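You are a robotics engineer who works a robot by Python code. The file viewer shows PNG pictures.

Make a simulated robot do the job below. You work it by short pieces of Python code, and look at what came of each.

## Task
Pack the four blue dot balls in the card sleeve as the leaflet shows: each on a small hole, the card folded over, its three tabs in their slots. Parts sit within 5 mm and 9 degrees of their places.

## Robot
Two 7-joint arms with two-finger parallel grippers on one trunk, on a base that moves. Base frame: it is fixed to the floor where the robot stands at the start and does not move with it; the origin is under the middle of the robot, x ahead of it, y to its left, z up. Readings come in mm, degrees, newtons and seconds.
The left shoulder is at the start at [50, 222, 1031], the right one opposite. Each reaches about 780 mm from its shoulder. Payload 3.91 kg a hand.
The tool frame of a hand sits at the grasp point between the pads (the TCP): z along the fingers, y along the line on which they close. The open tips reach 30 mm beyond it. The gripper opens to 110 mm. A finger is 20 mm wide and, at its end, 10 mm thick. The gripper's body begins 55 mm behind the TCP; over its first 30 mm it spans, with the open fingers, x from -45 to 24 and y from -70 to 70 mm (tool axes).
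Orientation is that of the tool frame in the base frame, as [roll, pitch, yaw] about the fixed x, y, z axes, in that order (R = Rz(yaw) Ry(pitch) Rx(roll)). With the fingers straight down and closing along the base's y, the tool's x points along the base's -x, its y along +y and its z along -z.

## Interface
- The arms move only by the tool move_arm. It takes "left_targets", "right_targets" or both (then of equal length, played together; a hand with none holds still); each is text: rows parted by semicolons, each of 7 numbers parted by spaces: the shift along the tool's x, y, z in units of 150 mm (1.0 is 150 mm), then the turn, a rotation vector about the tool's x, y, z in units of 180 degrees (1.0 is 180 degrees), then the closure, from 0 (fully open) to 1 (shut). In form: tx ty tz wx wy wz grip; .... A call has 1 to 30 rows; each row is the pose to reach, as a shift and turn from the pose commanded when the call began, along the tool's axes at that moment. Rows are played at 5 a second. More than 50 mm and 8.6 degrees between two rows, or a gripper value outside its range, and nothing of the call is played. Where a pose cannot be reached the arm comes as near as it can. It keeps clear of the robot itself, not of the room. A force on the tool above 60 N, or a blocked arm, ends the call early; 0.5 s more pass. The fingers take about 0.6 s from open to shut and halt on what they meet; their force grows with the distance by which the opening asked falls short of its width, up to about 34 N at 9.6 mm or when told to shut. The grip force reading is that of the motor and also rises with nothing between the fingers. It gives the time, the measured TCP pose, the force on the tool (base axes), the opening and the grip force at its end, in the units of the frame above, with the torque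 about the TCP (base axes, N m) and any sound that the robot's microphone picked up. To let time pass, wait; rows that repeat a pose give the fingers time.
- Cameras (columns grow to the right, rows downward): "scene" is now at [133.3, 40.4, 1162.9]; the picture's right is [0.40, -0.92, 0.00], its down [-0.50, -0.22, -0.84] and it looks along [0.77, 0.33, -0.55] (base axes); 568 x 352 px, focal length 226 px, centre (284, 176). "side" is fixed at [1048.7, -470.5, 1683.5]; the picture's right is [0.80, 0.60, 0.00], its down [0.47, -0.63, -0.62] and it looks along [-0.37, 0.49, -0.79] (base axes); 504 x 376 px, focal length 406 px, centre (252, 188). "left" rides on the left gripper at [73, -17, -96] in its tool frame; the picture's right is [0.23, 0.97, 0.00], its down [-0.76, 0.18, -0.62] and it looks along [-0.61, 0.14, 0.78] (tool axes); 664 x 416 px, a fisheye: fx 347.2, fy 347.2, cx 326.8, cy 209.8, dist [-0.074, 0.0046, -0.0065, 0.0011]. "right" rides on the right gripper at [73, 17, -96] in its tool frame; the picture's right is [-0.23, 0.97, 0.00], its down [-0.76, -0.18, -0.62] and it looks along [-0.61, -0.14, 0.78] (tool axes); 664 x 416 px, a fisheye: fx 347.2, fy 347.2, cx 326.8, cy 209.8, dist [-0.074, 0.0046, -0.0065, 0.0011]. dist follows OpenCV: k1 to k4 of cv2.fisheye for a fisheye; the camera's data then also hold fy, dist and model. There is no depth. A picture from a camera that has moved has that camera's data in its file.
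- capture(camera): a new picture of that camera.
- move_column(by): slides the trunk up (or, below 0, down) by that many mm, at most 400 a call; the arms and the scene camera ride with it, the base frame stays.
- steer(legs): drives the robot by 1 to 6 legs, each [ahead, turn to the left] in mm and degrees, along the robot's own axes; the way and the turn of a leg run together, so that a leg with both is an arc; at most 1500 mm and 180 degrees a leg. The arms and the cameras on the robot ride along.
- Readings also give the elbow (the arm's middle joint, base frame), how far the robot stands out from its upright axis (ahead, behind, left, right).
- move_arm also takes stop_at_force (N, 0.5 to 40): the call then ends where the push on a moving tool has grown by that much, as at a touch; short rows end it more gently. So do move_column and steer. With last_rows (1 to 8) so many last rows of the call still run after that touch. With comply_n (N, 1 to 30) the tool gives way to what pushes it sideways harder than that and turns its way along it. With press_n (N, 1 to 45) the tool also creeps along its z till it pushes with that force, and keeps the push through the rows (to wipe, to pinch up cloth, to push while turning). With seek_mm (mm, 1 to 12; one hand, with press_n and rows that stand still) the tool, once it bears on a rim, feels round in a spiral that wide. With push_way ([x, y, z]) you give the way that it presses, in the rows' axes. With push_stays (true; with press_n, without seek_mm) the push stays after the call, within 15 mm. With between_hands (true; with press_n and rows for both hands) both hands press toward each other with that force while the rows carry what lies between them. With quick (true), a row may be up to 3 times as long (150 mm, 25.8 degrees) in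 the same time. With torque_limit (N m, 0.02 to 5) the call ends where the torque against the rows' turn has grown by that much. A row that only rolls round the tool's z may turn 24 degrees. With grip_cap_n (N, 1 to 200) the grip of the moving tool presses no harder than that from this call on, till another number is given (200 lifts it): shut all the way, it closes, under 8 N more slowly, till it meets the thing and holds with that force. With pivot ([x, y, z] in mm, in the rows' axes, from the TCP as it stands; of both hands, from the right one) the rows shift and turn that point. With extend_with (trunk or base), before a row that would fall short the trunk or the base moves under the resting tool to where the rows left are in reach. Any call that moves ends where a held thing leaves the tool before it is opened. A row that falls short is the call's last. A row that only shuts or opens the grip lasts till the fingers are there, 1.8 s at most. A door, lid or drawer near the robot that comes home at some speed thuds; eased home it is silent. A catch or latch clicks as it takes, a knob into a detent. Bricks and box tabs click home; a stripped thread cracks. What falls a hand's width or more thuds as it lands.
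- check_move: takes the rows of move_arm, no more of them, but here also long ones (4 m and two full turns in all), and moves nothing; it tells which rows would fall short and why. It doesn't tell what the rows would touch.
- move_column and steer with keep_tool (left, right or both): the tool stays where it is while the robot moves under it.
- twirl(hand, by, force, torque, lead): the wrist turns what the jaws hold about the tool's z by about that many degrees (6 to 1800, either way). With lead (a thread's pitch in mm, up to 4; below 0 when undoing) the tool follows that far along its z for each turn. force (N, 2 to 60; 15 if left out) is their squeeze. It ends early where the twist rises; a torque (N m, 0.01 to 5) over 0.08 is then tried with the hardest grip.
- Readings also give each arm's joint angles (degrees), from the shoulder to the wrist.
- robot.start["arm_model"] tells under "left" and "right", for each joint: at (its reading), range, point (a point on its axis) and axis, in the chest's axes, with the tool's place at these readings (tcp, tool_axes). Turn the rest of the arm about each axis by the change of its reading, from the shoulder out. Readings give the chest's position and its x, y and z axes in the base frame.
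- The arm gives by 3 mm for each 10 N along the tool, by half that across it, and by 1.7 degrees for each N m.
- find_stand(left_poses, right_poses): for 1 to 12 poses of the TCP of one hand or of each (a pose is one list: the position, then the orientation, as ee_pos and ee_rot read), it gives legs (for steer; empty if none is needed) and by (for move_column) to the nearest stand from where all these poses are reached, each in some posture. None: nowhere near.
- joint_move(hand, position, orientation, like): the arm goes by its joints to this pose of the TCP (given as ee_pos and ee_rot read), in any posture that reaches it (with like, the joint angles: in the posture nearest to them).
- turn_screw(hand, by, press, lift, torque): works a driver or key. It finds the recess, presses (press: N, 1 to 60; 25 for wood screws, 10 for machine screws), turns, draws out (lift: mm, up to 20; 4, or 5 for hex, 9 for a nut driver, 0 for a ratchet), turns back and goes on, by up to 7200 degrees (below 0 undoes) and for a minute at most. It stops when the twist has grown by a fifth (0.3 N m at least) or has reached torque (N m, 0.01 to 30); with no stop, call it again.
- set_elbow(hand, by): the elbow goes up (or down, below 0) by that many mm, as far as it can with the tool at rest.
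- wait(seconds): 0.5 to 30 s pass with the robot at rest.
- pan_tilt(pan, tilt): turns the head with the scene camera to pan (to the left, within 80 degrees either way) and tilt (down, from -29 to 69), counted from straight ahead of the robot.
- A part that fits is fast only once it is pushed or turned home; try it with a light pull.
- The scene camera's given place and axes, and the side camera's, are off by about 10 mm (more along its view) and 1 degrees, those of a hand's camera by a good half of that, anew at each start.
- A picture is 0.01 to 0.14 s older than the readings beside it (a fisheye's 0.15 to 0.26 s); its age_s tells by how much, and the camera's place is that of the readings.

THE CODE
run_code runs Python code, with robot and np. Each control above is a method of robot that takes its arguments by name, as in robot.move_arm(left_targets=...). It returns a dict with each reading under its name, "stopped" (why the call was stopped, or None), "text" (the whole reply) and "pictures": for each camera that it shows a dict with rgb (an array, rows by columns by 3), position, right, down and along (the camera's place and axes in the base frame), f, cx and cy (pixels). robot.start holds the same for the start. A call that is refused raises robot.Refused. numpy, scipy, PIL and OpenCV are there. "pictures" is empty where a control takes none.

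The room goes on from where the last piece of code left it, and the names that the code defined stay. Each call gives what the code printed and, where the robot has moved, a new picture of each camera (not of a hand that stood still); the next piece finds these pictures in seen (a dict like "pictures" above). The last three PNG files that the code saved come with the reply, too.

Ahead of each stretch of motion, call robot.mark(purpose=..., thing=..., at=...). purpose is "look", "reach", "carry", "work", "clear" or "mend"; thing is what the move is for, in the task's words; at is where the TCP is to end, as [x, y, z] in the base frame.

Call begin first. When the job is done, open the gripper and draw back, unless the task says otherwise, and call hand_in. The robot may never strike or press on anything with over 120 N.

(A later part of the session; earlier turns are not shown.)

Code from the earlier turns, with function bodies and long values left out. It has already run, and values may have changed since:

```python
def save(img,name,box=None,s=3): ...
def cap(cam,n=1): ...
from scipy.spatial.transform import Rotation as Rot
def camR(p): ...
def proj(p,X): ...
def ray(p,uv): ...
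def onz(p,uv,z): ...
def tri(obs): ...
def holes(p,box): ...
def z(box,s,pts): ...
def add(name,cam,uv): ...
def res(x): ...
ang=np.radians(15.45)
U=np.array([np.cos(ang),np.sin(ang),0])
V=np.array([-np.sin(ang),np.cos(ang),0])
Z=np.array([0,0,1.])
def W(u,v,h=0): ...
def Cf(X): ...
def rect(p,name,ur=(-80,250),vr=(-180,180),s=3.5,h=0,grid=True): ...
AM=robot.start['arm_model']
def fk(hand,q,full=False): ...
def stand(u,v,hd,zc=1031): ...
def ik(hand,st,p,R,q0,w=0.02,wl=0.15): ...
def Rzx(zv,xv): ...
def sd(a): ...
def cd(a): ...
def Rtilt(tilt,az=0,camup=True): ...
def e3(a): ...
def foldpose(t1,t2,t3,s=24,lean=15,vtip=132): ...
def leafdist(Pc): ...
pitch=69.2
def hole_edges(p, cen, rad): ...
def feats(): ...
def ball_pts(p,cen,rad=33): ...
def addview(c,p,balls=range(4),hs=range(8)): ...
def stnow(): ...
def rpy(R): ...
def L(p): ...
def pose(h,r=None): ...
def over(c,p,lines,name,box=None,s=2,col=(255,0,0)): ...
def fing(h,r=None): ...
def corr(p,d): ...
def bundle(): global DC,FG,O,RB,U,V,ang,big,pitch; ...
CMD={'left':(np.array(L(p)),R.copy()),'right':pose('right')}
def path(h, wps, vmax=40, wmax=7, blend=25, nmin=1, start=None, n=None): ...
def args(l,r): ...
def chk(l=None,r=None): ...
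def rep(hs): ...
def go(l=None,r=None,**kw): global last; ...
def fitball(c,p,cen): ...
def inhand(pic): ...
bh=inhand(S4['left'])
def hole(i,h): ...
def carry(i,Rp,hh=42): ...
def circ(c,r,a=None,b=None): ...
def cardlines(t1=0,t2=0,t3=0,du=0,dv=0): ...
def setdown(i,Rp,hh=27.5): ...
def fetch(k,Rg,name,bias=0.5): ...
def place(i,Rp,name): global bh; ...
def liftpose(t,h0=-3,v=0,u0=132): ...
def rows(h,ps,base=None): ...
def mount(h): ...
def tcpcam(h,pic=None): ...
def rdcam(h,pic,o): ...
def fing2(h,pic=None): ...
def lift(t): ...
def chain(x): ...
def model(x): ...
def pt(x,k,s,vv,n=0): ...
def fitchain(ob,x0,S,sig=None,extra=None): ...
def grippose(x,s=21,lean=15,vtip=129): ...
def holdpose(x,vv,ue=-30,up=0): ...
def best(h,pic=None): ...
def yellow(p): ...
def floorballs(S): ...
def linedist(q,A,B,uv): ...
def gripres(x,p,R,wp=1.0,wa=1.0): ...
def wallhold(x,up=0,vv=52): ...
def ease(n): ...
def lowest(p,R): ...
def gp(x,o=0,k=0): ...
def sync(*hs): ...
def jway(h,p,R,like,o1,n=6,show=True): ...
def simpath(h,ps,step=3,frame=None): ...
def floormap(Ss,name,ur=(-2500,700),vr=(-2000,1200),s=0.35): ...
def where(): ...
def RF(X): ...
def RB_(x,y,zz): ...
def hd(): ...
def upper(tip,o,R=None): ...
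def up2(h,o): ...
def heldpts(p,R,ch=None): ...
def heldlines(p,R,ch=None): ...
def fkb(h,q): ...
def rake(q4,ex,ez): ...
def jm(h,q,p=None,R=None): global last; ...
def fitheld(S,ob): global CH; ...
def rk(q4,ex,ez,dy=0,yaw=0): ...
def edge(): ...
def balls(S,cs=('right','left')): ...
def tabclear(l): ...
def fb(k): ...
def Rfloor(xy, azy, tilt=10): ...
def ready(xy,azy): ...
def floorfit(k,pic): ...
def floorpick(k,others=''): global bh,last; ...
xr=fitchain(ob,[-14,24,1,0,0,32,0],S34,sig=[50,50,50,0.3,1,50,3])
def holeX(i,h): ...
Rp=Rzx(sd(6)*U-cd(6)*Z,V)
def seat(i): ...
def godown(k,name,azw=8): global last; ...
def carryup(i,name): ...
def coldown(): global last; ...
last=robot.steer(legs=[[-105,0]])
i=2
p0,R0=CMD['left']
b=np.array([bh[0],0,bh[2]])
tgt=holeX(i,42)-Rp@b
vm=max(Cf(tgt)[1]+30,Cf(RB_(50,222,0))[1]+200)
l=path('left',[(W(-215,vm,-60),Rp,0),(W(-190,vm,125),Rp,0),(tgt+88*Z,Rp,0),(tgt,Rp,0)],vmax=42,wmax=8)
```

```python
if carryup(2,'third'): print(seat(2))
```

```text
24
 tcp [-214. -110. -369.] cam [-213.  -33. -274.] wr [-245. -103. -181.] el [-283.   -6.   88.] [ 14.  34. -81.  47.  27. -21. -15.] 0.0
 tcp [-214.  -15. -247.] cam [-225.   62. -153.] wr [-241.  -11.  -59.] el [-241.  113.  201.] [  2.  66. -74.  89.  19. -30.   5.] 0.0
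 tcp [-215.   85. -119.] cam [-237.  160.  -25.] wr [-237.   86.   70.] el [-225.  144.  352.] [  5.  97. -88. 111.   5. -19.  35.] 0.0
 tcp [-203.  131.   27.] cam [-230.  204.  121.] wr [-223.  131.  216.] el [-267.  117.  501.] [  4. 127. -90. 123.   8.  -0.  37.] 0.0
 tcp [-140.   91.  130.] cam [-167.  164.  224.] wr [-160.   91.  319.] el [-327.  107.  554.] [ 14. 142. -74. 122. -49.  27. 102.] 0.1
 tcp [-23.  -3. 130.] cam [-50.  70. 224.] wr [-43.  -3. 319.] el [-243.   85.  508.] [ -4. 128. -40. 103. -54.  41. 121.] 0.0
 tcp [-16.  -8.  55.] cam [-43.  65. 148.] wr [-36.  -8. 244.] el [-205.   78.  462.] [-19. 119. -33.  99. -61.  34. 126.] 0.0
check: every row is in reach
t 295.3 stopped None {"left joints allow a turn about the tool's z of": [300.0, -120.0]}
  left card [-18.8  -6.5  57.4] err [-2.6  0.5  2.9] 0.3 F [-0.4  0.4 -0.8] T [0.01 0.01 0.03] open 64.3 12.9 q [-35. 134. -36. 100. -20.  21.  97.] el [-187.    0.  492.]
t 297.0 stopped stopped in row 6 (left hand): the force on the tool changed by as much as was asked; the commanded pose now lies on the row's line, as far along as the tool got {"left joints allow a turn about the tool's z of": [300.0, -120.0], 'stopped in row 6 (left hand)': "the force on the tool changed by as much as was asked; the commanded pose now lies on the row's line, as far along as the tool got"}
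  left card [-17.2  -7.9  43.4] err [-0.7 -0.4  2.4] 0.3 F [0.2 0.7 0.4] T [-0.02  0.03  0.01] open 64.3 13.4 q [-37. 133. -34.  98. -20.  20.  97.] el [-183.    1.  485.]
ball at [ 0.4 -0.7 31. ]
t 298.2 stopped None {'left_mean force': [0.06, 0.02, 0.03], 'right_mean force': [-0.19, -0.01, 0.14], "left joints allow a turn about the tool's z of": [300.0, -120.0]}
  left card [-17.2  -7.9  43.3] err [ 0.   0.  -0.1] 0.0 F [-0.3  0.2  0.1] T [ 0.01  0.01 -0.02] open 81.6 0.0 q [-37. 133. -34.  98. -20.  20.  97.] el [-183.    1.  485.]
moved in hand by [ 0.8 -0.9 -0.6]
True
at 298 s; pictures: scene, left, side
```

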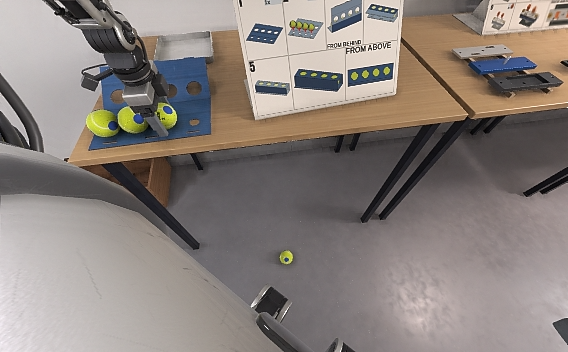

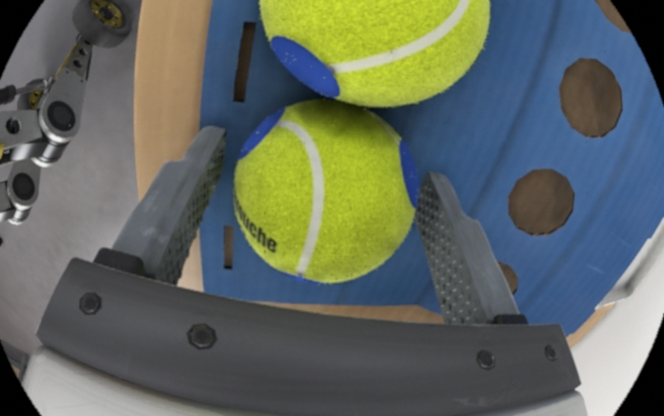

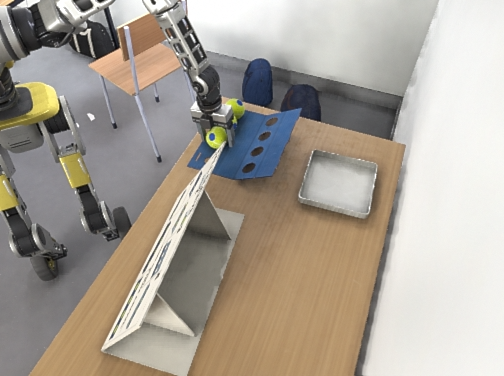

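```python
sync('left'); p0,R0=CMD['left']; b=RF(fb('D')); r=np.hypot(b[0],b[1]); print(b,r)
for y in (335,343,352,360):
    x=np.sqrt(r*r-y*y); turn=np.degrees(np.arctan2(b[1],b[0])-np.arctan2(y,x)); print(y,x,turn,hd()+turn)
y=350; x=np.sqrt(r*r-y*y); turn=np.degrees(np.arctan2(b[1],b[0])-np.arctan2(y,x))
# reach test at bottom of crouch
c,Rc=stnow(); st=(np.array([c[0],c[1],758.]),Rc)
for xy in [(x,y),(260,343),(240,335)]:
    R=Rc@Rfloor(xy,18); p=RB_(xy[0],xy[1],33.5)-12*R[:,2]
    q,e,el=ik('left',st,p,R,np.array([14.,34,-81,47,27,-21,-15])); print(xy,q.round(),e)
rd=ready((x,y),18)
vm=max(Cf(p0)[1],Cf(rd[0])[1])+20
l=path('left',[(p0+85*Z,R0,82),(W(-190,vm+50,120),R0,82),(W(-215,vm+50,-60),R0,82),rd],vmax=44,wmax=8); print(len(l)); simpath('left',l,4); chk(l)
```

```text
[376.58480845 223.96940963  33.00165693] 438.15341422987007
335 282.4064701831247 -19.127393800380723 -63.45934035125454
343 272.6342135559881 -20.778928588398674 -65.1108751392725
352 260.91074029501374 -22.71171086460451 -67.04365741547832
360 249.7567104229476 -24.50672930219471 -68.83867585306852
(np.float64(263.5875839285533), 350) [ 18.  30. -85.  38.  39. -18. -25.] 0.018946957679269048
(260, 343) [ 17.  30. -84.  39.  35. -19. -22.] 0.012124007125555822
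(240, 335) [ 14.  31. -81.  44.  25. -21. -15.] 0.0011119625157904175
19
 tcp [-16.  -8.  56.] cam [-43.  65. 149.] wr [-37.  -8. 244.] el [-193.   30.  484.] [-30. 129. -34.  99. -39.  25. 111.] 0.0
 tcp [-99.  25. 124.] cam [-126.   98.  218.] wr [-120.   25.  313.] el [-297.  127.  517.] [ 16. 131. -59. 120. -68.  38. 129.] 0.0
 tcp [-200.   62.   48.] cam [-227.  135.  141.] wr [-221.   62.  237.] el [-323.  165.  486.] [  30.  129.  -89.  133. -108.   27.  152.] 0.1
 tcp [-214.   20. -107.] cam [-235.   95.  -13.] wr [-237.   22.   82.] el [-267.  178.  328.] [  82.  102. -147.  118. -141.   34.  172.] 7.8
 tcp [-210.  -93. -236.] cam [-214.  -15. -141.] wr [-241.  -86.  -48.] el [-284.  114.  155.] [ -11.   55.  -44.   93. -156.   46.  157.] 0.3
 tcp [-210. -123. -270.] cam [-208.  -46. -176.] wr [-242. -115.  -83.] el [-286.   80.  125.] [  -3.   48.  -51.   83. -158.   44.  153.] 0.2
check: every row is in reach
at 298 s; pictures: scene, side
```

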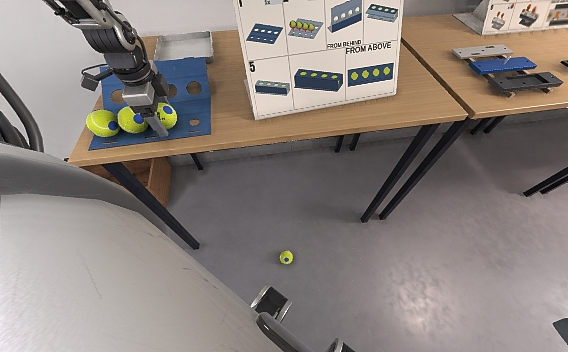

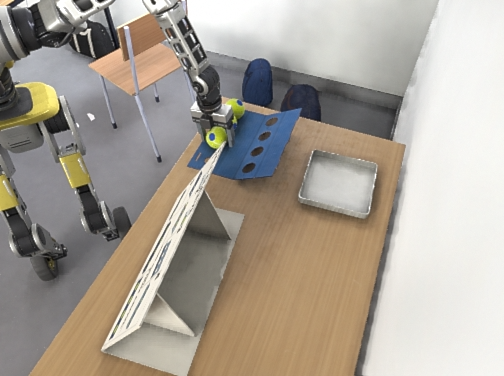

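```python
y=352; x=np.sqrt(r*r-y*y); turn=np.degrees(np.arctan2(b[1],b[0])-np.arctan2(y,x)); rd=ready((x,y),17)
l=path('left',[(p0+85*Z,R0,82),(W(-190,115,120),R0,82),(W(-215,105,-60),R0,82),rd],vmax=44,wmax=8); simpath('left',l,4)
if chk(l):
    robot.mark(purpose="mend",thing="fourth fallen ball",at=L(fb('D')+14*Z))
    go(l); assert not last['stopped']
    last=robot.steer(legs=[[0,float(turn)]]); where(); print(RF(fb('D')).round())
    if not last['stopped'] and abs(last['left_joint angles'][4])<100: print(coldown())
```

```text
tcp [-16.  -8.  56.] cam [-43.  65. 149.] wr [-37.  -8. 245.] el [-193.   30.  484.] [-30. 129. -34.  99. -39.  25. 111.] 0.0
 tcp [-91.  45. 125.] cam [-118.  118.  218.] wr [-112.   45.  314.] el [-299.  128.  517.] [ 16. 131. -61. 117. -64.  38. 122.] 0.0
 tcp [-197.  112.   68.] cam [-224.  185.  162.] wr [-218.  112.  257.] el [-319.  131.  527.] [ 17. 135. -89. 128. -77.  13. 120.] 0.1
 tcp [-214.   73.  -90.] cam [-237.  147.    4.] wr [-237.   74.   99.] el [-315.  204.  344.] [  78.  113. -142.  117. -137.   31.  161.] 0.4
 tcp [-212.  -54. -208.] cam [-218.   23. -114.] wr [-241.  -49.  -21.] el [-296.  147.  184.] [ -25.   59.  -31.  100. -154.   45.  156.] 0.2
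 tcp [-210. -120. -270.] cam [-208.  -43. -175.] wr [-242. -112.  -83.] el [-286.   81.  127.] [  -3.   48.  -51.   83. -158.   44.  153.] 0.2
check: every row is in reach
t 302.8 stopped None {"left joints allow a turn about the tool's z of": [220.0, -180.0]}
  left card [-209.5 -118.8 -268.2] err [0.3 0.8 2.1] 0.2 F [ 0.9 -0.1 -0.3] T [0.03 0.01 0.01] open 81.6 0.0 q [ -8.  45. -42.  84.  21. -46. -34.] el [-306.   88.  119.]
robot [-624. -193.] z 1139.1 heading -67.7 out [377.0, 293.0, 495.0, 522.0] travel [-382.0, 101.0] None None
[257. 355.  33.]
robot [-624. -192.] z 759.8 heading -67.8 out [377.0, 293.0, 495.0, 522.0] travel [-1.0, 482.0] None None
t 309.8 stopped None {}
  left card [-215.7 -289.8 -648.8] err [-1.2  0.4  0.1] 0.1 F [-0.7  0.7  0.3] T [ 0.01 -0.01 -0.03] open 81.6 0.0 q [ -8.  45. -42.  84.  21. -46. -34.] el [-220.  -63. -262.]
True
at 310 s; pictures: scene, right, left, side
```

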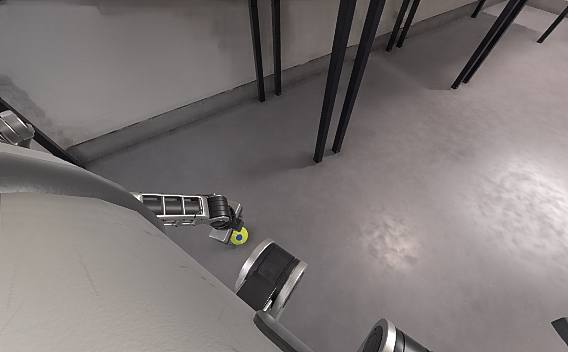

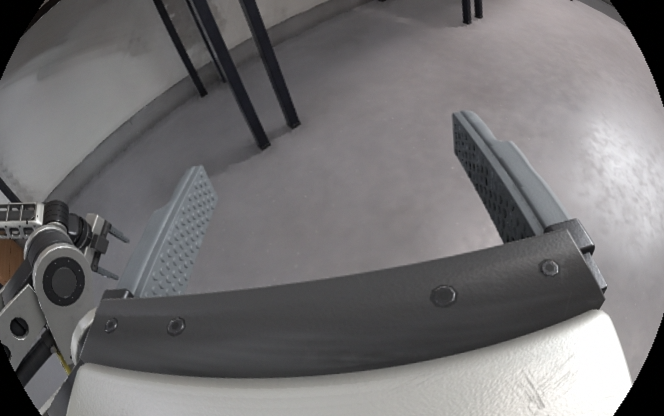

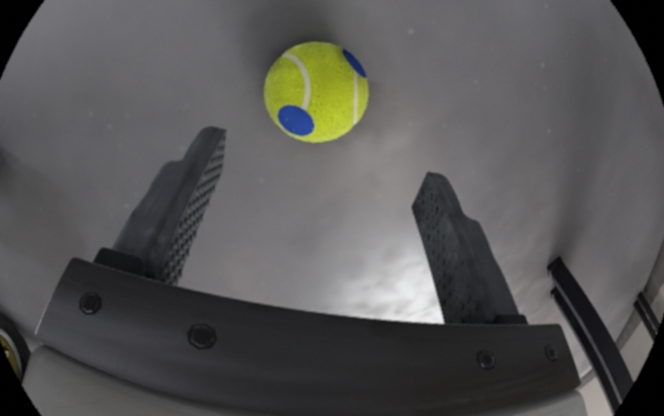

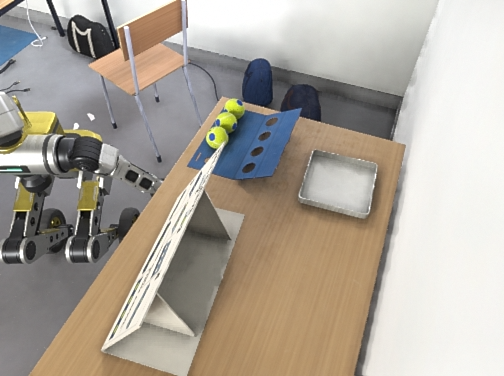

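```python
print(floorpick('D'))
```

```text
D [-199.1 -298. ] 30
check: every row is in reach
t 311.8 stopped None {"left joints allow a turn about the tool's z of": [230.0, -50.0]}
  left card [-202.1 -296.2 -756. ] err [-1.5  0.2 -0.1] 0.1 F [ 0.2 -0.5 -1.5] T [-0.01  0.01  0.  ] open 81.6 0.0 q [  6.  26. -49.  38.  30. -23. -51.] el [-275. -151. -312.]
ball in tool [ 2.1 -0.2 12.8] 29
t 313.0 stopped None {'left_mean force': [-0.15, -0.17, -0.07], 'right_mean force': [-0.07, -0.07, 0.0], "left joints allow a turn about the tool's z of": [230.0, -50.0]}
  left card [-202.4 -296.4 -755.9] err [-1.7 -0.1 -0. ] 0.1 F [-0.5 -0.3  0.3] T [ 0.02 -0.01  0.01] open 64.5 13.0 q [  6.  26. -49.  38.  30. -23. -51.] el [-275. -151. -312.]
robot [-623. -192.] z 1138.3 heading -67.8 out [377.0, 293.0, 433.0, 522.0] travel [-381.0, 102.0] None None
in hand [-0.8 -1.7 15.1] 37
True
at 318 s; pictures: scene, right, left, side
```

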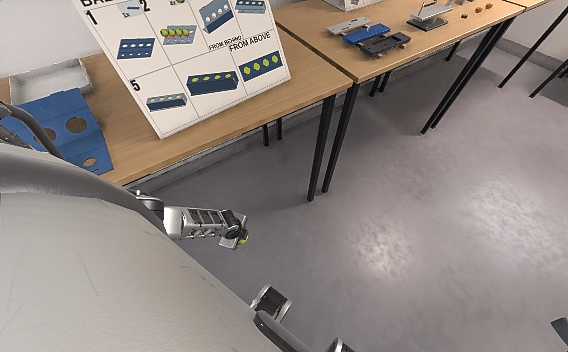

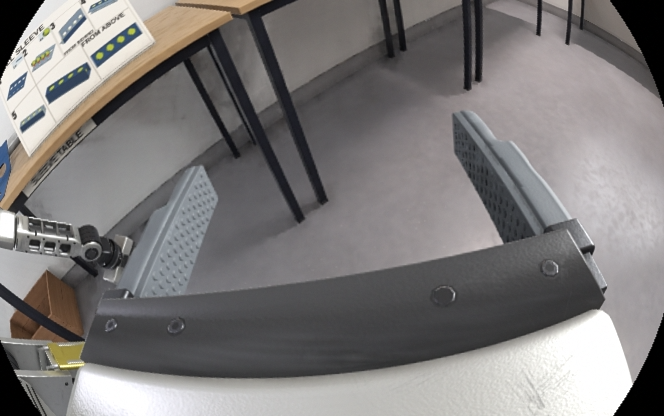

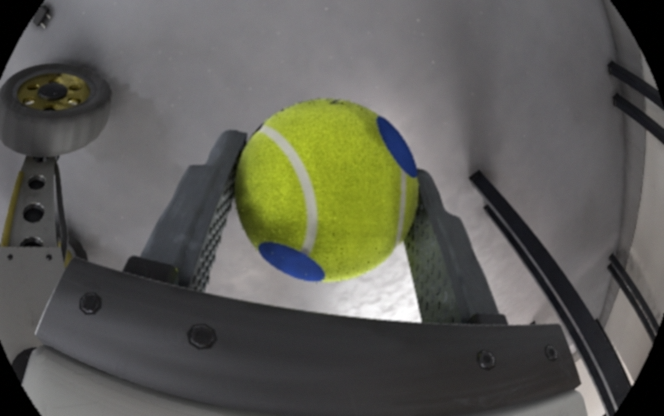

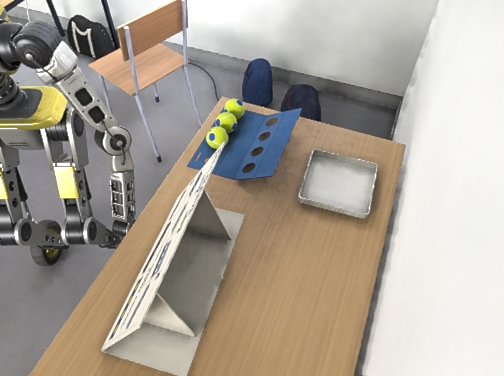

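```python
from scipy.optimize import minimize, differential_evolution
def boxpts(xs,ys,zs,n=4):
    g=np.array(np.meshgrid(np.linspace(*xs,n),np.linspace(*ys,n),np.linspace(*zs,n))).reshape(3,-1).T
    m=((g==g.min(0))|(g==g.max(0))).sum(1)>=1
    return g[m]
BODY=np.concatenate([boxpts((-45,24),(-70,70),(-85,-55),6),boxpts((-48,40),(-50,50),(-150,-85),5)])
def camb(h): s=17 if h=='right' else -17; return boxpts((45,105),(s-28,s+28),(-135,-78),4)
def fingp(o,sg):
    out=[]
    for z in (30,25,20,15,10,5,0,-10,-20,-30,-45,-55):
        t=np.interp(-z,[-30,-10,-4,55],[10,11.5,15,22])
        for x in (-10,0,10):
            for y in (0,t/2,t): out.append((x,sg*(o/2+y),z))
    return np.array(out)
la=np.array([-23,-235,-3.]); lb=np.array([119,-220,263.])-la; ld=np.array([34,-415,0.])
def leafd(P):
    e1=lb/np.linalg.norm(lb); e2=ld-e1*(ld@e1); e2/=np.linalg.norm(e2); Q=np.atleast_2d(P)-la
    a=np.clip(Q@e1,0,np.linalg.norm(lb)); b=np.clip(Q@e2,0,416)
    return np.linalg.norm(Q-a[:,None]*e1-b[:,None]*e2,axis=1)
def loc2c(P,x=None):
    x=xr if x is None else x
    M=np.array([[cd(x[2]),-sd(x[2]),0],[sd(x[2]),cd(x[2]),0],[0,0,1]]); return np.array(P)@M.T+[x[0],x[1],0]
def Rloc(tilt,az,roll):
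    # tilt: elevation of the hand above the table; az: from +v toward +u
    zv=np.array([sd(az)*cd(tilt),cd(az)*cd(tilt),-sd(tilt)]); R=Rzx(zv,[0,0,1]); return R@Rot.from_euler('z',roll,degrees=True).as_matrix()
def evalhold(z,show=False):
    tilt,az,roll,o,cu,cv=z; R=Rloc(tilt,az,roll); F=np.concatenate([fingp(o,1),fingp(o,-1)])@R.T
    # lowest corner touches the card at cu,cv
    k=F[:,2].argmin(); p=np.array([cu,cv,1.25])-F[k]; F=F+p; B=np.concatenate([BODY,camb('right')])@R.T+p
    m={}
    m['edge']=cv+146
    m['ball']=np.linalg.norm(F-[0,-1.5*pitch,32.2],axis=1).min()-33
    out=np.maximum(-146-F[:,1],0); ins=np.minimum(np.minimum(34.5-F[:,0],F[:,0]+34.5),56-F[:,2])
    m['card']=np.where(out>0,np.hypot(out,np.maximum(ins,0)),ins).min()
    m['body']=(-146-B[:,1]).min()/2
    wr=p-190*R[:,2]
    m['leaf']=min(leafd(loc2c(np.concatenate([F,B]))).min(),leafd(loc2c(wr))[0]-65)/3
    m['table']=(B[:,2].min()+1.25)/2
    if show: print(np.round(z,1),{k:round(v,1) for k,v in m.items()},'tcp',p.round(1),'wr',loc2c(wr).round())
    return m,p,R
for ob,ub in [((0,0.01),(-10,30)),((0,0.01),(-30,-10)),((10,100),(-10,30)),((10,100),(-30,-10))]:
    s=differential_evolution(lambda z:-min(evalhold(z)[0].values()),[(20,75),(-10,70),(-100,100),ob,ub,(-146,-125)],maxiter=60,popsize=12,seed=1,tol=1e-3,polish=False)
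    evalhold(s.x,True)
```

```text
[  35.4   19.9  -16.7    0.    14.3 -144.4] {'edge': np.float64(1.6), 'ball': np.float64(1.6), 'card': np.float64(1.9), 'body': np.float64(5.0), 'leaf': np.float64(1.5), 'table': np.float64(5.1)} tcp [  14.7 -163.    28.8] wr [ -47. -282.  139.]
[  25.5   38.7   -0.     0.   -25.1 -142.4] {'edge': np.float64(3.6), 'ball': np.float64(6.6), 'card': np.float64(3.6), 'body': np.float64(3.6), 'leaf': np.float64(3.6), 'table': np.float64(3.8)} tcp [ -31.5 -166.4   23.2] wr [-148. -276.  105.]
[  29.8   33.   -36.4   91.5   24.2 -141.8] {'edge': np.float64(4.2), 'ball': np.float64(2.4), 'card': np.float64(2.0), 'body': np.float64(3.6), 'leaf': np.float64(1.5), 'table': np.float64(6.5)} tcp [  53.8 -167.7   51.9] wr [ -45. -279.  146.]
[  26.    49.2   -0.    44.5  -17.7 -142.2] {'edge': np.float64(3.8), 'ball': np.float64(3.9), 'card': np.float64(3.9), 'body': np.float64(3.9), 'leaf': np.float64(4.1), 'table': np.float64(4.2)} tcp [ -13.7 -181.3   23.4] wr [-152. -269.  107.]
at 318 s; pictures: none, as the robot has not moved
```

```python
LEN=np.array([88,59.6,72,58.])
def kin(z):
    s,hz,al,t1,t2,t3=z; a=np.radians(np.cumsum([al,t1,t2,t3])); E=np.c_[np.cos(a),np.sin(a)]
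    P=np.vstack([[s-52,hz],[s-52,hz]+np.cumsum(E*LEN[:,None],0)]); return P,E,np.degrees(a[3])
MOD={'B':(10,100,3.3),'C':(4.5,210,0),'D':(12,570,0),'E':(12,170,0),'F':(8,90,2.0)}   # k of the yielding spring, its yield, parallel spring
def simfold(keys,mod,hold=(-29.5,12),release=None,nst=5,krot=40,verbose=True,mu=0.5):
    k,My,k2=MOD[mod]; tp=np.array([0,30+k2*30/k,0.]); z=np.array([0,0,0,0,30,0.]); out=[]; amax=0
    prev=np.array(keys[0],float)
    for ik_,key in enumerate(keys[1:],1):
        key=np.array(key,float)
        for t in np.linspace(0,1,nst+1)[1:]:
            th=prev+(key-prev)*t; P,E,a=kin([0,0,0,*th]); g=P[3]+21*E[3]; ga=a
            hs=1.0 if (release is None or ik_<release) else (1-t if ik_==release else 0.0)
            if hold is None: hs=0
            N=2.5+(hs*hold[1] if hs else 0); s0=z[0]
            for it in range(3):
                def en(z):
                    P,E,a=kin(z); e=np.abs(z[3:]-tp); ey=My/k
                    Ecr=np.where(e<ey,0.5*k*e*e,My*(e-ey/2)).sum()+0.5*k2*(z[3:]**2).sum()
                    d=P[3]+21*E[3]-g; Eh=0.5*5*(d@d)+0.5*krot*(a-ga)**2/1
                    Eang=(Ecr+0.5*krot*(a-ga)**2)*np.pi/180
                    c=P[0]+52*E[0]+32*np.array([-E[0,1],E[0,0]])
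                    Eo=2.5*c[1]+0.5*30*(np.minimum(P[:,1],0)**2).sum()+0.5*5*(d@d)+mu*N*np.sqrt((z[0]-s0)**2+0.002)
                    if hs: hh=(P[0]+(52+hold[0])*E[0])[1]; Eo+=hs*(hold[1]*hh+0.5*3*hh*hh)
                    return Eang+Eo
                z=minimize(en,z,method='BFGS').x; P,E,a=kin(z); N=max(0.0,-30*np.minimum(P[:2,1],0).sum())*(2 if hs>0.5 else 1)
            e=z[3:]-tp; tp=tp+np.sign(e)*np.maximum(np.abs(e)-My/k,0); amax=max(amax,abs(z[2]))
        F=-5*(P[3]+21*E[3]-g); M=k*(z[3:]-tp)+k2*z[3:]
        if verbose: print('  ',key,'->',z.round(1),'F',F.round(1),'Mh',round(-krot*(a-ga)),'M',M.round(),'tip',P[4].round())
        prev=key
    return amax
K1=[(0,30,0),(20,30,3),(45,30,5),(70,32,8),(88,35,10),(88,35,10),(88,62,30),(89,72,40),(90,78,52),(90,81,69),(90,86,86)]
for m in 'BCD':
    print(m); print(simfold(K1,m,release=5))
```

```text
B
   [20. 30.  3.] -> [ 0.  -0.4  0.6 17.5 33.1  1.5] F [1.7 2.6] Mh 15 M [158.  41.  19.] tip [173. 121.]
   [45. 30.  5.] -> [ 0.  -0.4  2.  38.1 37.8  2. ] F [-0.6  2.2] Mh 7 M [226. 103.  27.] tip [107. 168.]
   [70. 32.  8.] -> [ 0.  -0.5  2.5 61.8 42.   3.4] F [-2.   1.3] Mh 14 M [304. 160.  45.] tip [ 22. 181.]
   [88. 35. 10.] -> [-0.  -0.5  2.6 80.4 44.7  4.7] F [-2.8  0.6] Mh 28 M [365. 195.  62.] tip [-40. 163.]
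   [88. 35. 10.] -> [-0.1 -0.2  4.  76.9 48.5  3.7] F [-1.6 -2.3] Mh -9 M [319. 246.  50.] tip [-40. 163.]
   [88. 62. 30.] -> [-0.2 -0.2  5.1 78.6 73.3 20.2] F [-0.3 -2.5] Mh 113 M [342. 342. 167.] tip [-82.  98.]
   [89. 72. 40.] -> [-0.2 -0.2  6.1 79.3 83.6 28.5] F [ 0.2 -2.6] Mh 140 M [351. 376. 194.] tip [-86.  65.]
   [90. 78. 52.] -> [-0.1 -0.2  8.  78.8 91.4 37.5] F [ 0.8 -2.5] Mh 171 M [345. 402. 224.] tip [-81.  40.]
   [90. 81. 69.] -> [ 0.  -0.2 10.2 76.5 97.1 50.9] F [ 1.7 -2. ] Mh 215 M [314. 420. 268.] tip [-67.  23.]
   [90. 86. 86.] -> [192.1  -0.  129.5  23.3  52.9  50.7] F [0.1 2. ] Mh 224 M [-22.  89. 216.] tip [-47.   7.]
129.5230744594817
C
   [20. 30.  3.] -> [ 0.  -0.3  0.2 18.9 31.7  2. ] F [1.6 1.9] Mh 11 M [85.  7.  9.] tip [173. 121.]
   [45. 30.  5.] -> [ 0.  -0.4  2.1 37.3 38.8  1.8] F [0.2 2.9] Mh 1 M [168.  40.   8.] tip [107. 168.]
   [70. 32.  8.] -> [ 0.  -0.5  2.8 60.3 43.9  2.9] F [-1.5  2.5] Mh 2 M [210.  62.  13.] tip [ 22. 180.]
   [88. 35. 10.] -> [-0.  -0.4  1.9 81.9 43.1  5.6] F [-2.3  2.3] Mh 22 M [210.  59.  25.] tip [-40. 162.]
   [88. 35. 10.] -> [-0.1 -0.1  5.5 73.  53.5  1.6] F [-1.2 -0.7] Mh -21 M [170. 106.   7.] tip [-41. 162.]
   [88. 62. 30.] -> [-0.3 -0.1  3.5 81.2 70.4 22.9] F [-0.5 -1. ] Mh 82 M [207. 182. 103.] tip [-82.  97.]
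   [89. 72. 40.] -> [-0.3 -0.1  3.2 83.4 79.1 32.2] F [-0.  -0.9] Mh 126 M [207. 210. 145.] tip [-86.  64.]
   [90. 78. 52.] -> [-0.3 -0.1  9.4 77.  93.7 36.3] F [ 0.5 -0.6] Mh 146 M [179. 210. 163.] tip [-80.  39.]
   [90. 81. 69.] -> [  0.9  -0.1  19.3  67.3 108.2  41.1] F [ 1.3 -0. ] Mh 163 M [135. 210. 185.] tip [-67.  22.]
   [90. 86. 86.] -> [155.5  -0.  115.1  29.8  79.   34.2] F [0.3 1.9] Mh 156 M [-34.  69. 154.] tip [-46.   7.]
115.10155406942023
D
   [20. 30.  3.] -> [ 0.  -0.4  1.4 15.2 34.8  1.4] F [1.3 2.6] Mh 6 M [183.  58.  17.] tip [173. 121.]
   [45. 30.  5.] -> [ 0.  -0.6  5.1 28.7 46.3  1. ] F [-2.3  1.4] Mh -42 M [344. 195.  12.] tip [107. 169.]
   [70. 32.  8.] -> [-0.  -0.8  8.3 45.5 58.2  0.3] F [-4.8 -0.6] Mh -94 M [546. 339.   4.] tip [ 21. 181.]
   [88. 35. 10.] -> [-0.1 -0.7  7.  69.5 56.5  1.7] F [-4.6 -1.1] Mh -65 M [570. 318.  20.] tip [-41. 162.]
   [88. 35. 10.] -> [-0.5 -0.2  9.9 62.7 63.5 -0.1] F [-3.  -4.8] Mh -118 M [488. 402.  -1.] tip [-41. 162.]
   [88. 62. 30.] -> [-0.6 -0.3 10.4 69.4 82.7 15.6] F [-0.8 -5.3] Mh 76 M [561. 570. 188.] tip [-82.  98.]
   [89. 72. 40.] -> [-0.6 -0.2 15.4 65.7 98.2 18.5] F [ 0.1 -4.8] Mh 125 M [517. 570. 222.] tip [-86.  65.]
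   [90. 78. 52.] -> [ -0.6  -0.2  21.6  61.7 110.6  21.7] F [ 1.2 -4.1] Mh 176 M [468. 570. 261.] tip [-81.  40.]
   [90. 81. 69.] -> [174.6  -0.  123.   20.5  70.4  19.5] F [-0.1  2.4] Mh 265 M [-26.  88. 234.] tip [-68.  22.]
   [90. 86. 86.] -> [179.1  39.2 135.6  23.3  75.4  21. ] F [-0.   2.5] Mh 266 M [  8. 147. 252.] tip [-48.   8.]
135.60788584128306
at 318 s; pictures: none, as the robot has not moved
```

```python
K2=[(0,30,0),(20,35,0),(45,42,0),(65,48,0),(82,52,0),(82,52,0),(87,68,0),(90,80,0),(90,87,5)]
for m in 'BCDE':
    print(m); print(simfold(K2,m,release=5,mu=0.4))
K3=[(0,30,0),(20,40,0),(45,50,0),(70,60,0),(88,72,0),(90,86,5),(90,85,45),(90,85,75),(90,86,93)]
for m in 'BD':
    print(m,'end hold'); print(simfold(K3,m,hold=(-18,15),mu=0.4))
```

```text
B
   [20. 35.  0.] -> [ 0.  -0.4  0.2 19.4 35.4  0.3] F [-0.   1.6] Mh -15 M [164.  72.   5.] tip [166. 127.]
   [45. 42.  0.] -> [-0.  -0.4  0.2 44.8 41.5  1.1] F [-1.9  0.3] Mh -25 M [248. 153.  15.] tip [ 85. 172.]
   [65. 48.  0.] -> [-0.1 -0.4  0.2 65.  46.9  1.8] F [-2.4 -1.6] Mh -35 M [314. 225.  24.] tip [ 10. 174.]
   [82. 52.  0.] -> [-0.1 -0.4  0.2 81.9 50.9  2.1] F [-2.1 -2.6] Mh -43 M [370. 268.  28.] tip [-46. 153.]
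   [82. 52.  0.] -> [-0.5 -0.2  0.1 81.7 51.2  2.1] F [-2.1 -2.7] Mh -43 M [367. 269.  28.] tip [-46. 153.]
   [87. 68.  0.] -> [-0.7 -0.2  0.1 86.4 67.4  2.4] F [-1.3 -3.9] Mh -53 M [385. 322.  32.] tip [-79. 114.]
   [90. 80.  0.] -> [-0.8 -0.2  0.1 89.2 79.5  2.7] F [-0.6 -4.5] Mh -60 M [394. 362.  36.] tip [-92.  82.]
   [90. 87.  5.] -> [-0.8 -0.2  0.1 89.2 87.   6. ] F [-0.2 -4.3] Mh -9 M [393. 387.  80.] tip [-94.  62.]
0.2376776133574083
C
   [20. 35.  0.] -> [ 0.  -0.3  0.2 19.5 35.5  0. ] F [0.5 1.3] Mh -7 M [88. 25.  0.] tip [166. 127.]
   [45. 42.  0.] -> [ 0.  -0.4  0.7 42.8 44.1 -0.1] F [-0.8  2.2] Mh -19 M [193.  63.  -1.] tip [ 85. 172.]
   [65. 48.  0.] -> [-0.  -0.4  0.2 64.3 48.4  0.6] F [-1.8  1.3] Mh -20 M [210.  83.   3.] tip [ 10. 173.]
   [82. 52.  0.] -> [-0.1 -0.4  0.2 81.5 52.   0.9] F [-1.9  0. ] Mh -23 M [210.  99.   4.] tip [-46. 152.]
   [82. 52.  0.] -> [-7.7 -0.1  0.1 75.6 56.5  2.4] F [-1.3 -0.8] Mh -21 M [184. 119.  11.] tip [-46. 152.]
   [87. 68.  0.] -> [-7.9 -0.1  0.  79.9 73.5  2.6] F [-0.6 -2.6] Mh -42 M [203. 196.  12.] tip [-79. 114.]
   [90. 80.  0.] -> [-7.9 -0.1  0.  82.5 86.3  2.4] F [-0.4 -2.7] Mh -47 M [210. 210.  11.] tip [-92.  82.]
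   [90. 87.  5.] -> [-8.  -0.1  0.  82.3 93.6  6.6] F [-0.3 -2.5] Mh -22 M [209. 210.  30.] tip [-94.  61.]
0.9178765032752071
D
   [20. 35.  0.] -> [ 0.  -0.4  0.9 17.3 37.3  0.1] F [0.  2.1] Mh -23 M [207.  87.   2.] tip [166. 127.]
   [45. 42.  0.] -> [-0.  -0.6  3.9 34.  51.6 -0.5] F [-3.7  0.3] Mh -83 M [409. 259.  -5.] tip [ 84. 172.]
   [65. 48.  0.] -> [-0.1 -0.7  5.  52.  60.2 -1.1] F [-5.1 -1.5] Mh -124 M [570. 363. -13.] tip [ 10. 173.]
   [82. 52.  0.] -> [-0.2 -0.6  2.5 76.1 57.3  0.3] F [-4.5 -1.9] Mh -90 M [570. 328.   4.] tip [-46. 152.]
   [82. 52.  0.] -> [-19.7  -0.2   0.7  65.9  62.2   5.9] F [-2.7 -3.6] Mh -24 M [447. 386.  70.] tip [-46. 153.]
   [87. 68.  0.] -> [-20.   -0.2   0.1  69.7  80.1   6.8] F [-1.2 -7.1] Mh -67 M [493. 570.  81.] tip [-79. 115.]
   [90. 80.  0.] -> [-20.   -0.2   0.1  71.1  94.5   6.1] F [-1.2 -6.8] Mh -72 M [509. 570.  73.] tip [-92.  82.]
   [90. 87.  5.] -> [-20.1  -0.2   0.1  70.4 102.6   9.4] F [-1.  -6.3] Mh -18 M [501. 570. 113.] tip [-94.  62.]
5.4708502856711325
E
   [20. 35.  0.] -> [ 0.  -0.4  0.2 19.2 35.7  0.3] F [0.2 1.9] Mh -16 M [170.  68.   3.] tip [166. 127.]
   [45. 42.  0.] -> [-0.  -0.4  0.2 45.2 40.9  1.2] F [-1.7 -0.8] Mh -20 M [170. 131.  14.] tip [ 85. 172.]
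   [65. 48.  0.] -> [-0.  -0.4  0.1 65.6 46.3  1.6] F [-1.2 -2.6] Mh -25 M [170. 170.  20.] tip [ 10. 174.]
   [82. 52.  0.] -> [-0.1 -0.4  0.1 82.4 50.5  1.6] F [-0.4 -2.7] Mh -26 M [170. 170.  19.] tip [-46. 153.]
   [82. 52.  0.] -> [-0.1 -0.1  0.  82.4 50.7  1.5] F [-0.4 -2.7] Mh -27 M [170. 170.  18.] tip [-46. 153.]
   [87. 68.  0.] -> [-0.1 -0.1  0.  87.1 67.2  1.4] F [-0.1 -2.3] Mh -29 M [170. 170.  17.] tip [-79. 115.]
   [90. 80.  0.] -> [-0.1 -0.1  0.  90.  79.4  1.3] F [-0.  -2.2] Mh -29 M [170. 170.  16.] tip [-92.  82.]
   [90. 87.  5.] -> [-0.1 -0.1  0.  89.9 87.   4.6] F [ 0.  -1.6] Mh 22 M [169. 170.  55.] tip [-94.  62.]
0.23825849385478864
B end hold
   [20. 40.  0.] -> [-0.  -0.4  0.1 20.2 39.   1. ] F [-1.6  0.2] Mh -18 M [167. 120.  13.] tip [157. 133.]
   [45. 50.  0.] -> [-0.  -0.4  0.1 45.7 47.9  2.1] F [-2.8 -2.5] Mh -35 M [251. 238.  28.] tip [ 67. 172.]
   [70. 60.  0.] -> [-0.1 -0.4  0.1 70.3 58.3  2.4] F [-1.9 -3.4] Mh -45 M [332. 292.  32.] tip [-27. 156.]
   [88. 72.  0.] -> [-0.1 -0.5  0.2 87.9 70.7  2.6] F [-1.1 -4. ] Mh -53 M [390. 333.  34.] tip [-84. 104.]
   [90. 86.  5.] -> [-0.1 -0.5  0.2 89.8 85.2  6.1] F [-0.3 -4.2] Mh -7 M [396. 381.  81.] tip [-94.  64.]
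   [90. 85. 45.] -> [-0.1 -0.5  0.2 88.6 86.8 39.6] F [ 0.1 -2.2] Mh 193 M [381. 387. 231.] tip [-82.  31.]
   [90. 85. 75.] -> [-0.1 -0.5  0.2 87.3 88.1 66.8] F [ 0.4 -1. ] Mh 303 M [363. 391. 321.] tip [-60.  14.]
   [90. 86. 93.] -> [-0.1 -0.5  0.2 86.6 89.2 83.9] F [ 0.7 -0.3] Mh 362 M [354. 394. 377.] tip [-43.   7.]
0.22799104220056993
D end hold
   [20. 40.  0.] -> [-0.  -0.4  0.2 19.6 40.   0.8] F [-0.7  1.8] Mh -22 M [235. 120.   9.] tip [157. 133.]
   [45. 50.  0.] -> [-0.  -0.5  1.3 41.5 52.5  1.2] F [-3.7  1.8] Mh -59 M [497. 270.  15.] tip [ 67. 171.]
   [70. 60.  0.] -> [-0.1 -0.5  0.3 69.3 59.3  2.6] F [-4.5 -1.5] Mh -61 M [570. 352.  31.] tip [-27. 155.]
   [88. 72.  0.] -> [-0.2 -0.5  0.2 87.8 70.2  3.8] F [-1.7 -5.9] Mh -82 M [570. 482.  46.] tip [-84. 104.]
   [90. 86.  5.] -> [-0.2 -0.5  0.2 89.8 84.4  7.8] F [ 0.  -6.7] Mh -47 M [570. 570.  93.] tip [-94.  64.]
   [90. 85. 45.] -> [-0.2 -0.5  0.3 87.6 88.8 34.2] F [ 0.4 -2.2] Mh 365 M [544. 570. 410.] tip [-84.  34.]
   [90. 85. 75.] -> [-0.2 -0.5  0.3 85.2 91.1 59.5] F [ 0.9 -0. ] Mh 554 M [515. 568. 570.] tip [-64.  15.]
   [90. 86. 93.] -> [-0.1 -0.5  0.3 84.9 91.1 78.9] F [ 1. -0.] Mh 550 M [511. 568. 570.] tip [-46.   8.]
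1.5988988663085721
at 318 s; pictures: none, as the robot has not moved
```

```python
GS=28
def X_(t1,t2,t3,al=0): return np.r_[xr[:3],al,t1,t2,t3]
def gp(t1,t2,t3): return grippose(X_(t1,t2,t3),s=GS)
def mkst(u,v,h,z):
    a=np.degrees(ang)+h; c=W(u,v,0); c[2]=z; return c,Rot.from_euler('z',a,degrees=True).as_matrix()
Rh=Rtilt(45,xr[2],False)
def Rtop(az,tilt=0): return Rtilt(tilt,xr[2]+az,False)
KL=[(0,30,0),(20,35,0),(45,42,0),(65,48,0),(84,56,0),(88,72,0),(90,87,0),(90,85,25),(90,85,50),(90,85,75),(90,85,105)]
def testst(st,show=False):
    q=np.array([54,41,-78,47,3,82,114.]); worst=0; rg=np.array(AM['left']['range']); ml=99
    for k in KL:
        p,R=gp(*k); q,e,el=ik('left',st,p,R,q); worst=max(worst,e); m=np.minimum(q-rg[:,0],rg[:,1]-q).min(); ml=min(ml,m)
        if show: print(' L',k,q.round(),round(e,1),Cf(el).round())
        if k==KL[0]: q4=q[3]
    q=np.array([60,10,-90,105,-133,96,-42.]); wr=0; mr=99
    ph=holdpose(X_(0,30,0),34.6,-29.5); ptop=pt(X_(90,86,0),2,16,0)+31*Z
    for p,R in [(ph,Rh),(ph-100*Rh[:,2],Rh),(ptop+60*Z-60*U,Rtop(0,20)),(ptop,Rtop(0))]:
        q,e,el=ik('right',st,p,R,q); wr=max(wr,e); m=np.minimum(q-rg[:,0],rg[:,1]-q).min(); mr=min(mr,m)
        if show: print(' R',q.round(),round(e,1),'el',Cf(el).round(),'wrist in robot',((p-190*R[:,2]-st[0])@st[1]).round())
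    return round(worst,1),round(ml),round(q4),round(wr,1),round(mr)
for u,v,h,z in [(-388,-56,4,1138),(-388,-56,4,1040),(-400,0,-15,1138),(-430,0,-15,1060),(-450,40,-15,1060),(-450,80,-15,1030),(-450,100,-5,1000),(-430,-40,-20,1060),(-450,40,-25,1080),(-470,60,-25,1030)]:
    print((u,v,h,z),testst(mkst(u,v,h,z)))
testst(mkst(-450,40,-15,1060),True)
```

```text
(-388, -56, 4, 1138) (np.float64(5.9), 8, 10, np.float64(0.2), 0)
(-388, -56, 4, 1040) (np.float64(0.0), 31, 49, np.float64(0.1), 3)
(-400, 0, -15, 1138) (np.float64(0.1), 17, 54, np.float64(0.2), 3)
(-430, 0, -15, 1060) (np.float64(0.0), 29, 62, np.float64(0.1), 6)
(-450, 40, -15, 1060) (np.float64(0.0), 29, 60, np.float64(0.0), 15)
(-450, 80, -15, 1030) (np.float64(0.0), 23, 68, np.float64(0.0), 13)
(-450, 100, -5, 1000) (np.float64(0.0), 26, 61, np.float64(0.1), 5)
(-430, -40, -20, 1060) (np.float64(0.0), 28, 60, np.float64(12.7), 0)
(-450, 40, -25, 1080) (np.float64(0.0), 20, 65, np.float64(0.2), 1)
(-470, 60, -25, 1030) (np.float64(0.0), 23, 70, np.float64(0.8), 0)
 L (0, 30, 0) [ 51.  56. -74.  60.  12.  65. 118.] 0.0 [-143.  432.  148.]
 L (20, 35, 0) [ 48.  62. -68.  71.  12.  65.  96.] 0.0 [-162.  456.  161.]
 L (45, 42, 0) [ 42.  70. -62.  86.  12.  67.  65.] 0.0 [-191.  485.  179.]
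 L (65, 48, 0) [ 37.  77. -59.  96.  11.  69.  38.] 0.0 [-214.  503.  197.]
 L (84, 56, 0) [ 31.  82. -60. 104.   7.  70.   8.] 0.0 [-230.  513.  213.]
 L (88, 72, 0) [ 29.  82. -60. 105.   2.  69. -13.] 0.0 [-233.  515.  213.]
 L (90, 87, 0) [ 26.  81. -60. 104.  -3.  68. -29.] 0.0 [-233.  514.  208.]
 L (90, 85, 25) [ 26.  83. -58. 106.  -8.  64. -48.] 0.0 [-237.  517.  216.]
 L (90, 85, 50) [ 25.  85. -56. 109. -10.  57. -71.] 0.0 [-241.  520.  226.]
 L (90, 85, 75) [ 24.  88. -56. 112. -10.  50. -95.] 0.0 [-246.  523.  237.]
 L (90, 85, 105) [  22.   90.  -57.  115.   -3.   41. -131.] 0.0 [-251.  525.  248.]
 R [  84.   -4. -104.  109. -145.   88.  -76.] 0.0 el [-165. -223.  223.] wrist in robot [242.  83. -95.]
 R [  99.   -8.  -99.  123. -129.   96.  -63.] 0.0 el [-165. -206.  302.] wrist in robot [174.  64. -24.]
 R [  96.    2.  -82.  100. -102.   94.  -99.] 0.0 el [-171. -256.  293.] wrist in robot [321.  72.  71.]
 R [  91.   -7.  -86.   67.  -91.   94. -122.] 0.0 el [-162. -208.  263.] wrist in robot [442. 106.  23.]
at 318 s; pictures: none, as the robot has not moved
```

```python
ST=mkst(-462,20,-15,1060)
c,Rc=stnow(); sync('left','right')
Rrel=Rc@ST[1].T
q=np.array([60,10,-90,105,-133,96,-42.])
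ph=holdpose(X_(0,30,0),-34.6,-29.5); ptop=pt(X_(90,86,0),2,16,-34.6)+31*Z
for p,R in [(ph,Rh),(ph-60*Rh[:,2],Rh),(W(-145,-7,115),Rtop(0,25)),(ptop+60*Z-60*U,Rtop(0,10)),(ptop,Rtop(0))]:
    q,e,el=ik('right',ST,p,R,q); print(q.round(),round(e,1),Cf(el).round(),((p-190*R[:,2]-ST[0])@ST[1]).round())
Rl=Rrel@Rp; Rr=Rrel@Rtop(0,20)
l=path('left',[(RB_(400,250,720),Rot.from_matrix([CMD['left'][1],Rl]).mean().as_matrix(),0),(RB_(390,130,1020),Rl,0)],vmax=42,wmax=8)
wp=jway('right',RB_(330,-170,1020),Rr,[50,50,-80,115,-115,85,-70],58)
for w in wp: print(RF(w[0]).round(),(Rc.T@w[1][:,2]).round(2),(Rc.T@w[1][:,0]).round(2))
print(np.degrees(Rot.from_matrix(Rr@CMD['right'][1].T).magnitude()))
r=path('right',[(RB_(330,-170,1020),Rr,58)],vmax=42,wmax=8)
print(len(l),len(r)); simpath('left',l,4,RF); simpath('right',r,3,RF); chk(l,r)
```

```text
[  88.    5. -107.  114. -144.   83.  -76.] 0.0 [-185. -289.  242.] [268.  39. -95.]
[  92.    5. -102.  124. -139.   91.  -73.] 0.0 [-185. -290.  264.] [227.  28. -53.]
[  94.    6.  -87.  122. -109.   95.  -81.] 0.0 [-187. -295.  282.] [236.  34.  28.]
[  97.    2.  -82.   91.  -93.   95. -108.] 0.0 [-183. -277.  296.] [368.  70.  80.]
[  91.   -6.  -87.   64.  -90.   93. -126.] 0.0 [-174. -233.  267.] [458.  95.  23.]
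right [-60.  48.  25. 133. -48.  13. -89.] -> [  84.   58.  -67.  142.  -96.   95. -114.] 0.1
[ 329. -178.  955.] [ 0.59  0.8  -0.07] [-0.15  0.19  0.97]
[ 308. -105.  995.] [ 0.25  0.96 -0.07] [-0.53  0.2   0.82]
[ 280.  -70. 1005.] [-0.02  0.96 -0.29] [-0.83  0.14  0.54]
[272. -73. 996.] [-0.1   0.78 -0.61] [-0.98  0.02  0.19]
[ 293. -110.  993.] [ 0.05  0.48 -0.88] [-0.98 -0.13 -0.12]
[ 330. -170. 1020.] [ 0.33  0.1  -0.94] [-0.9  -0.26 -0.34]
169.59907288691758
18 23
 tcp [261. 346. 435.] cam [210. 403. 530.] wr [233. 329. 622.] el [ 87. 348. 870.] [  5.  28. -48.  44.  28. -27. -48.] 0.0
 tcp [327. 301. 570.] cam [277. 359. 664.] wr [300. 287. 757.] el [ 84. 407. 906.] [  5.  41. -45.  84.  27. -58. -37.] 0.0
 tcp [393. 252. 712.] cam [345. 312. 806.] wr [369. 241. 900.] el [137. 410. 924.] [ 18.  42. -42. 102.  36. -85. -35.] 0.0
 tcp [395. 193. 864.] cam [349. 254. 958.] wr [ 374.  184. 1052.] el [ 227.  431. 1020.] [ 54.  48. -65. 118.  61. -97. -12.] 0.0
 tcp [ 390.  134. 1009.] cam [ 345.  198. 1103.] wr [ 371.  129. 1198.] el [ 286.  403. 1162.] [ 95.  41. -84. 117.  92. -97.   1.] 0.0
 tcp [ 390.  130. 1020.] cam [ 345.  194. 1114.] wr [ 371.  125. 1209.] el [ 286.  399. 1180.] [100.  40. -87. 116.  95. -95.   1.] 0.0
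 tcp [ 317. -279.  903.] cam [ 262. -332.  998.] wr [ 162. -379.  950.] el [-126. -382.  958.] [-48.  31.  28. 133. -79.  33. -66.] 0.1
 tcp [ 319. -264.  919.] cam [ 265. -305. 1020.] wr [ 187. -387.  979.] el [-100. -414.  966.] [-45.  38.  30. 134. -78.  42. -77.] 0.1
 tcp [ 321. -248.  936.] cam [ 263. -276. 1039.] wr [ 217. -384. 1018.] el [ -62. -452.  985.] [-41.  49.  31. 135. -80.  49. -86.] 0.1
 tcp [ 322. -233.  952.] cam [ 257. -248. 1054.] wr [ 244. -367. 1062.] el [ -14. -488. 1020.] [-36.  61.  30. 137. -81.  54. -93.] 0.1
 tcp [ 324. -217.  969.] cam [ 249. -223. 1065.] wr [ 266. -335. 1107.] el [  42. -517. 1091.] [-31.  80.  27. 138. -82.  53. -98.] 0.1
 tcp [ 326. -202.  986.] cam [ 241. -204. 1073.] wr [ 278. -291. 1146.] el [  97. -514. 1181.] [ -32.  100.   32.  140.  -81.   51. -104.] 0.1
 tcp [ 328. -186. 1003.] cam [ 233. -190. 1079.] wr [ 279. -241. 1178.] el [ 140. -484. 1249.] [ -33.  116.   38.  141.  -82.   53. -109.] 0.1
 tcp [ 330. -171. 1018.] cam [ 228. -183. 1085.] wr [ 269. -193. 1197.] el [ 173. -450. 1287.] [ -35.  127.   47.  142.  -85.   60. -113.] 0.1
 tcp [ 330. -170. 1020.] cam [ 228. -182. 1085.] wr [ 268. -188. 1199.] el [ 178. -449. 1283.] [ -38.  127.   51.  142.  -86.   62. -114.] 0.1
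check: every row is in reach
at 318 s; pictures: scene, side
```

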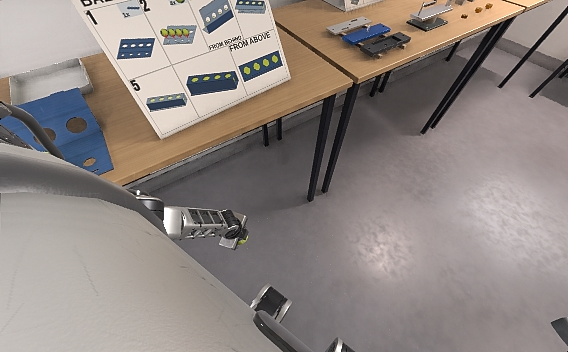

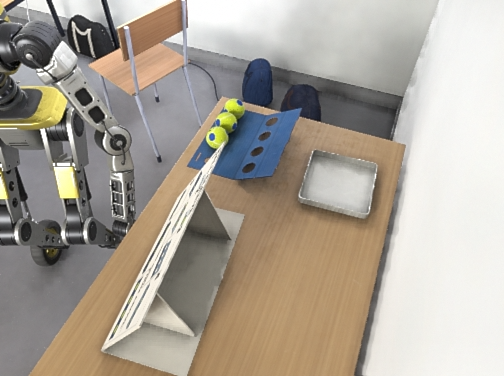

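```python
Rr=Rrel@Rtop(0,25)
r=path('right',[(RB_(425,-225,1010),Rr,58)],vmax=42,wmax=8)
l=path('left',[(RB_(400,250,720),Rot.from_matrix([CMD['left'][1],Rl]).mean().as_matrix(),0),(RB_(410,120,1015),Rl,0)],vmax=42,wmax=8,n=len(r))
print(len(l),len(r)); simpath('right',r,4,RF)
if chk(l,r):
    robot.mark(purpose="mend",thing="fourth fallen ball, back to its small hole",at=L(holeX(3,46)))
    go(l,r); where(); print(RF(last['left_elbow']),RF(last['right_elbow']))
```

```text
24 24
 tcp [ 318. -280.  903.] cam [ 263. -332.  998.] wr [ 163. -379.  950.] el [-125. -384.  959.] [-48.  31.  28. 133. -79.  33. -66.] 0.1
 tcp [ 337. -270.  922.] cam [ 280. -305. 1024.] wr [ 210. -395.  987.] el [ -76. -432.  968.] [-41.  43.  29. 131. -78.  43. -80.] 0.0
 tcp [ 356. -260.  941.] cam [ 291. -277. 1043.] wr [ 260. -393. 1037.] el [ -13. -480. 1002.] [-32.  58.  25. 129. -80.  50. -92.] 0.0
 tcp [ 376. -250.  961.] cam [ 297. -254. 1054.] wr [ 304. -368. 1091.] el [  54. -511. 1066.] [ -12.   76.    9.  127.  -81.   54. -104.] 0.0
 tcp [ 395. -240.  980.] cam [ 303. -240. 1059.] wr [ 334. -325. 1139.] el [ 124. -489. 1027.] [  25.   65.  -14.  126.  -95.   81. -115.] 0.0
 tcp [ 415. -230. 1000.] cam [ 311. -237. 1063.] wr [ 347. -274. 1172.] el [ 183. -468. 1035.] [  46.   58.  -31.  126. -106.   95. -132.] 0.0
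 tcp [ 425. -225. 1010.] cam [ 318. -239. 1066.] wr [ 348. -247. 1182.] el [ 203. -468. 1065.] [  59.   58.  -44.  126. -110.   96. -140.] 0.0
check: every row is in reach
t 323.4 stopped None {"left joints allow a turn about the tool's z of": [170.0, -170.0], "right joints allow a turn about the tool's z of": [310.0, -40.0]}
  left card [-356.  -526.2  212.8] err [ 1.1  0.5 -1. ] 0.3 F [-0.1  0.5  0.2] T [ 0.    0.01 -0.04] open 64.5 12.5 q [  82.   34.  -68.  111.   84. -109.   -1.] el [-159. -334.  303.]
  right card [-670.7 -672.   208.9] err [ 0.5 -1.1  0.1] 0.4 F [-0.6 -0.7  0.2] T [0.02 0.03 0.01] open 57.3 0.1 q [ -37.  126.   37.  126.  -89.   51. -132.] el [-978. -527.  476.]
robot [-624. -192.] z 1138.3 heading -67.8 out [465.0, 293.0, 442.0, 528.0] travel [-381.0, 102.0] None None
[ 307.13162  376.14786 1104.5    ] [ 176.06354 -455.01598 1277.1    ]
at 323 s; pictures: scene, right, left, side
```

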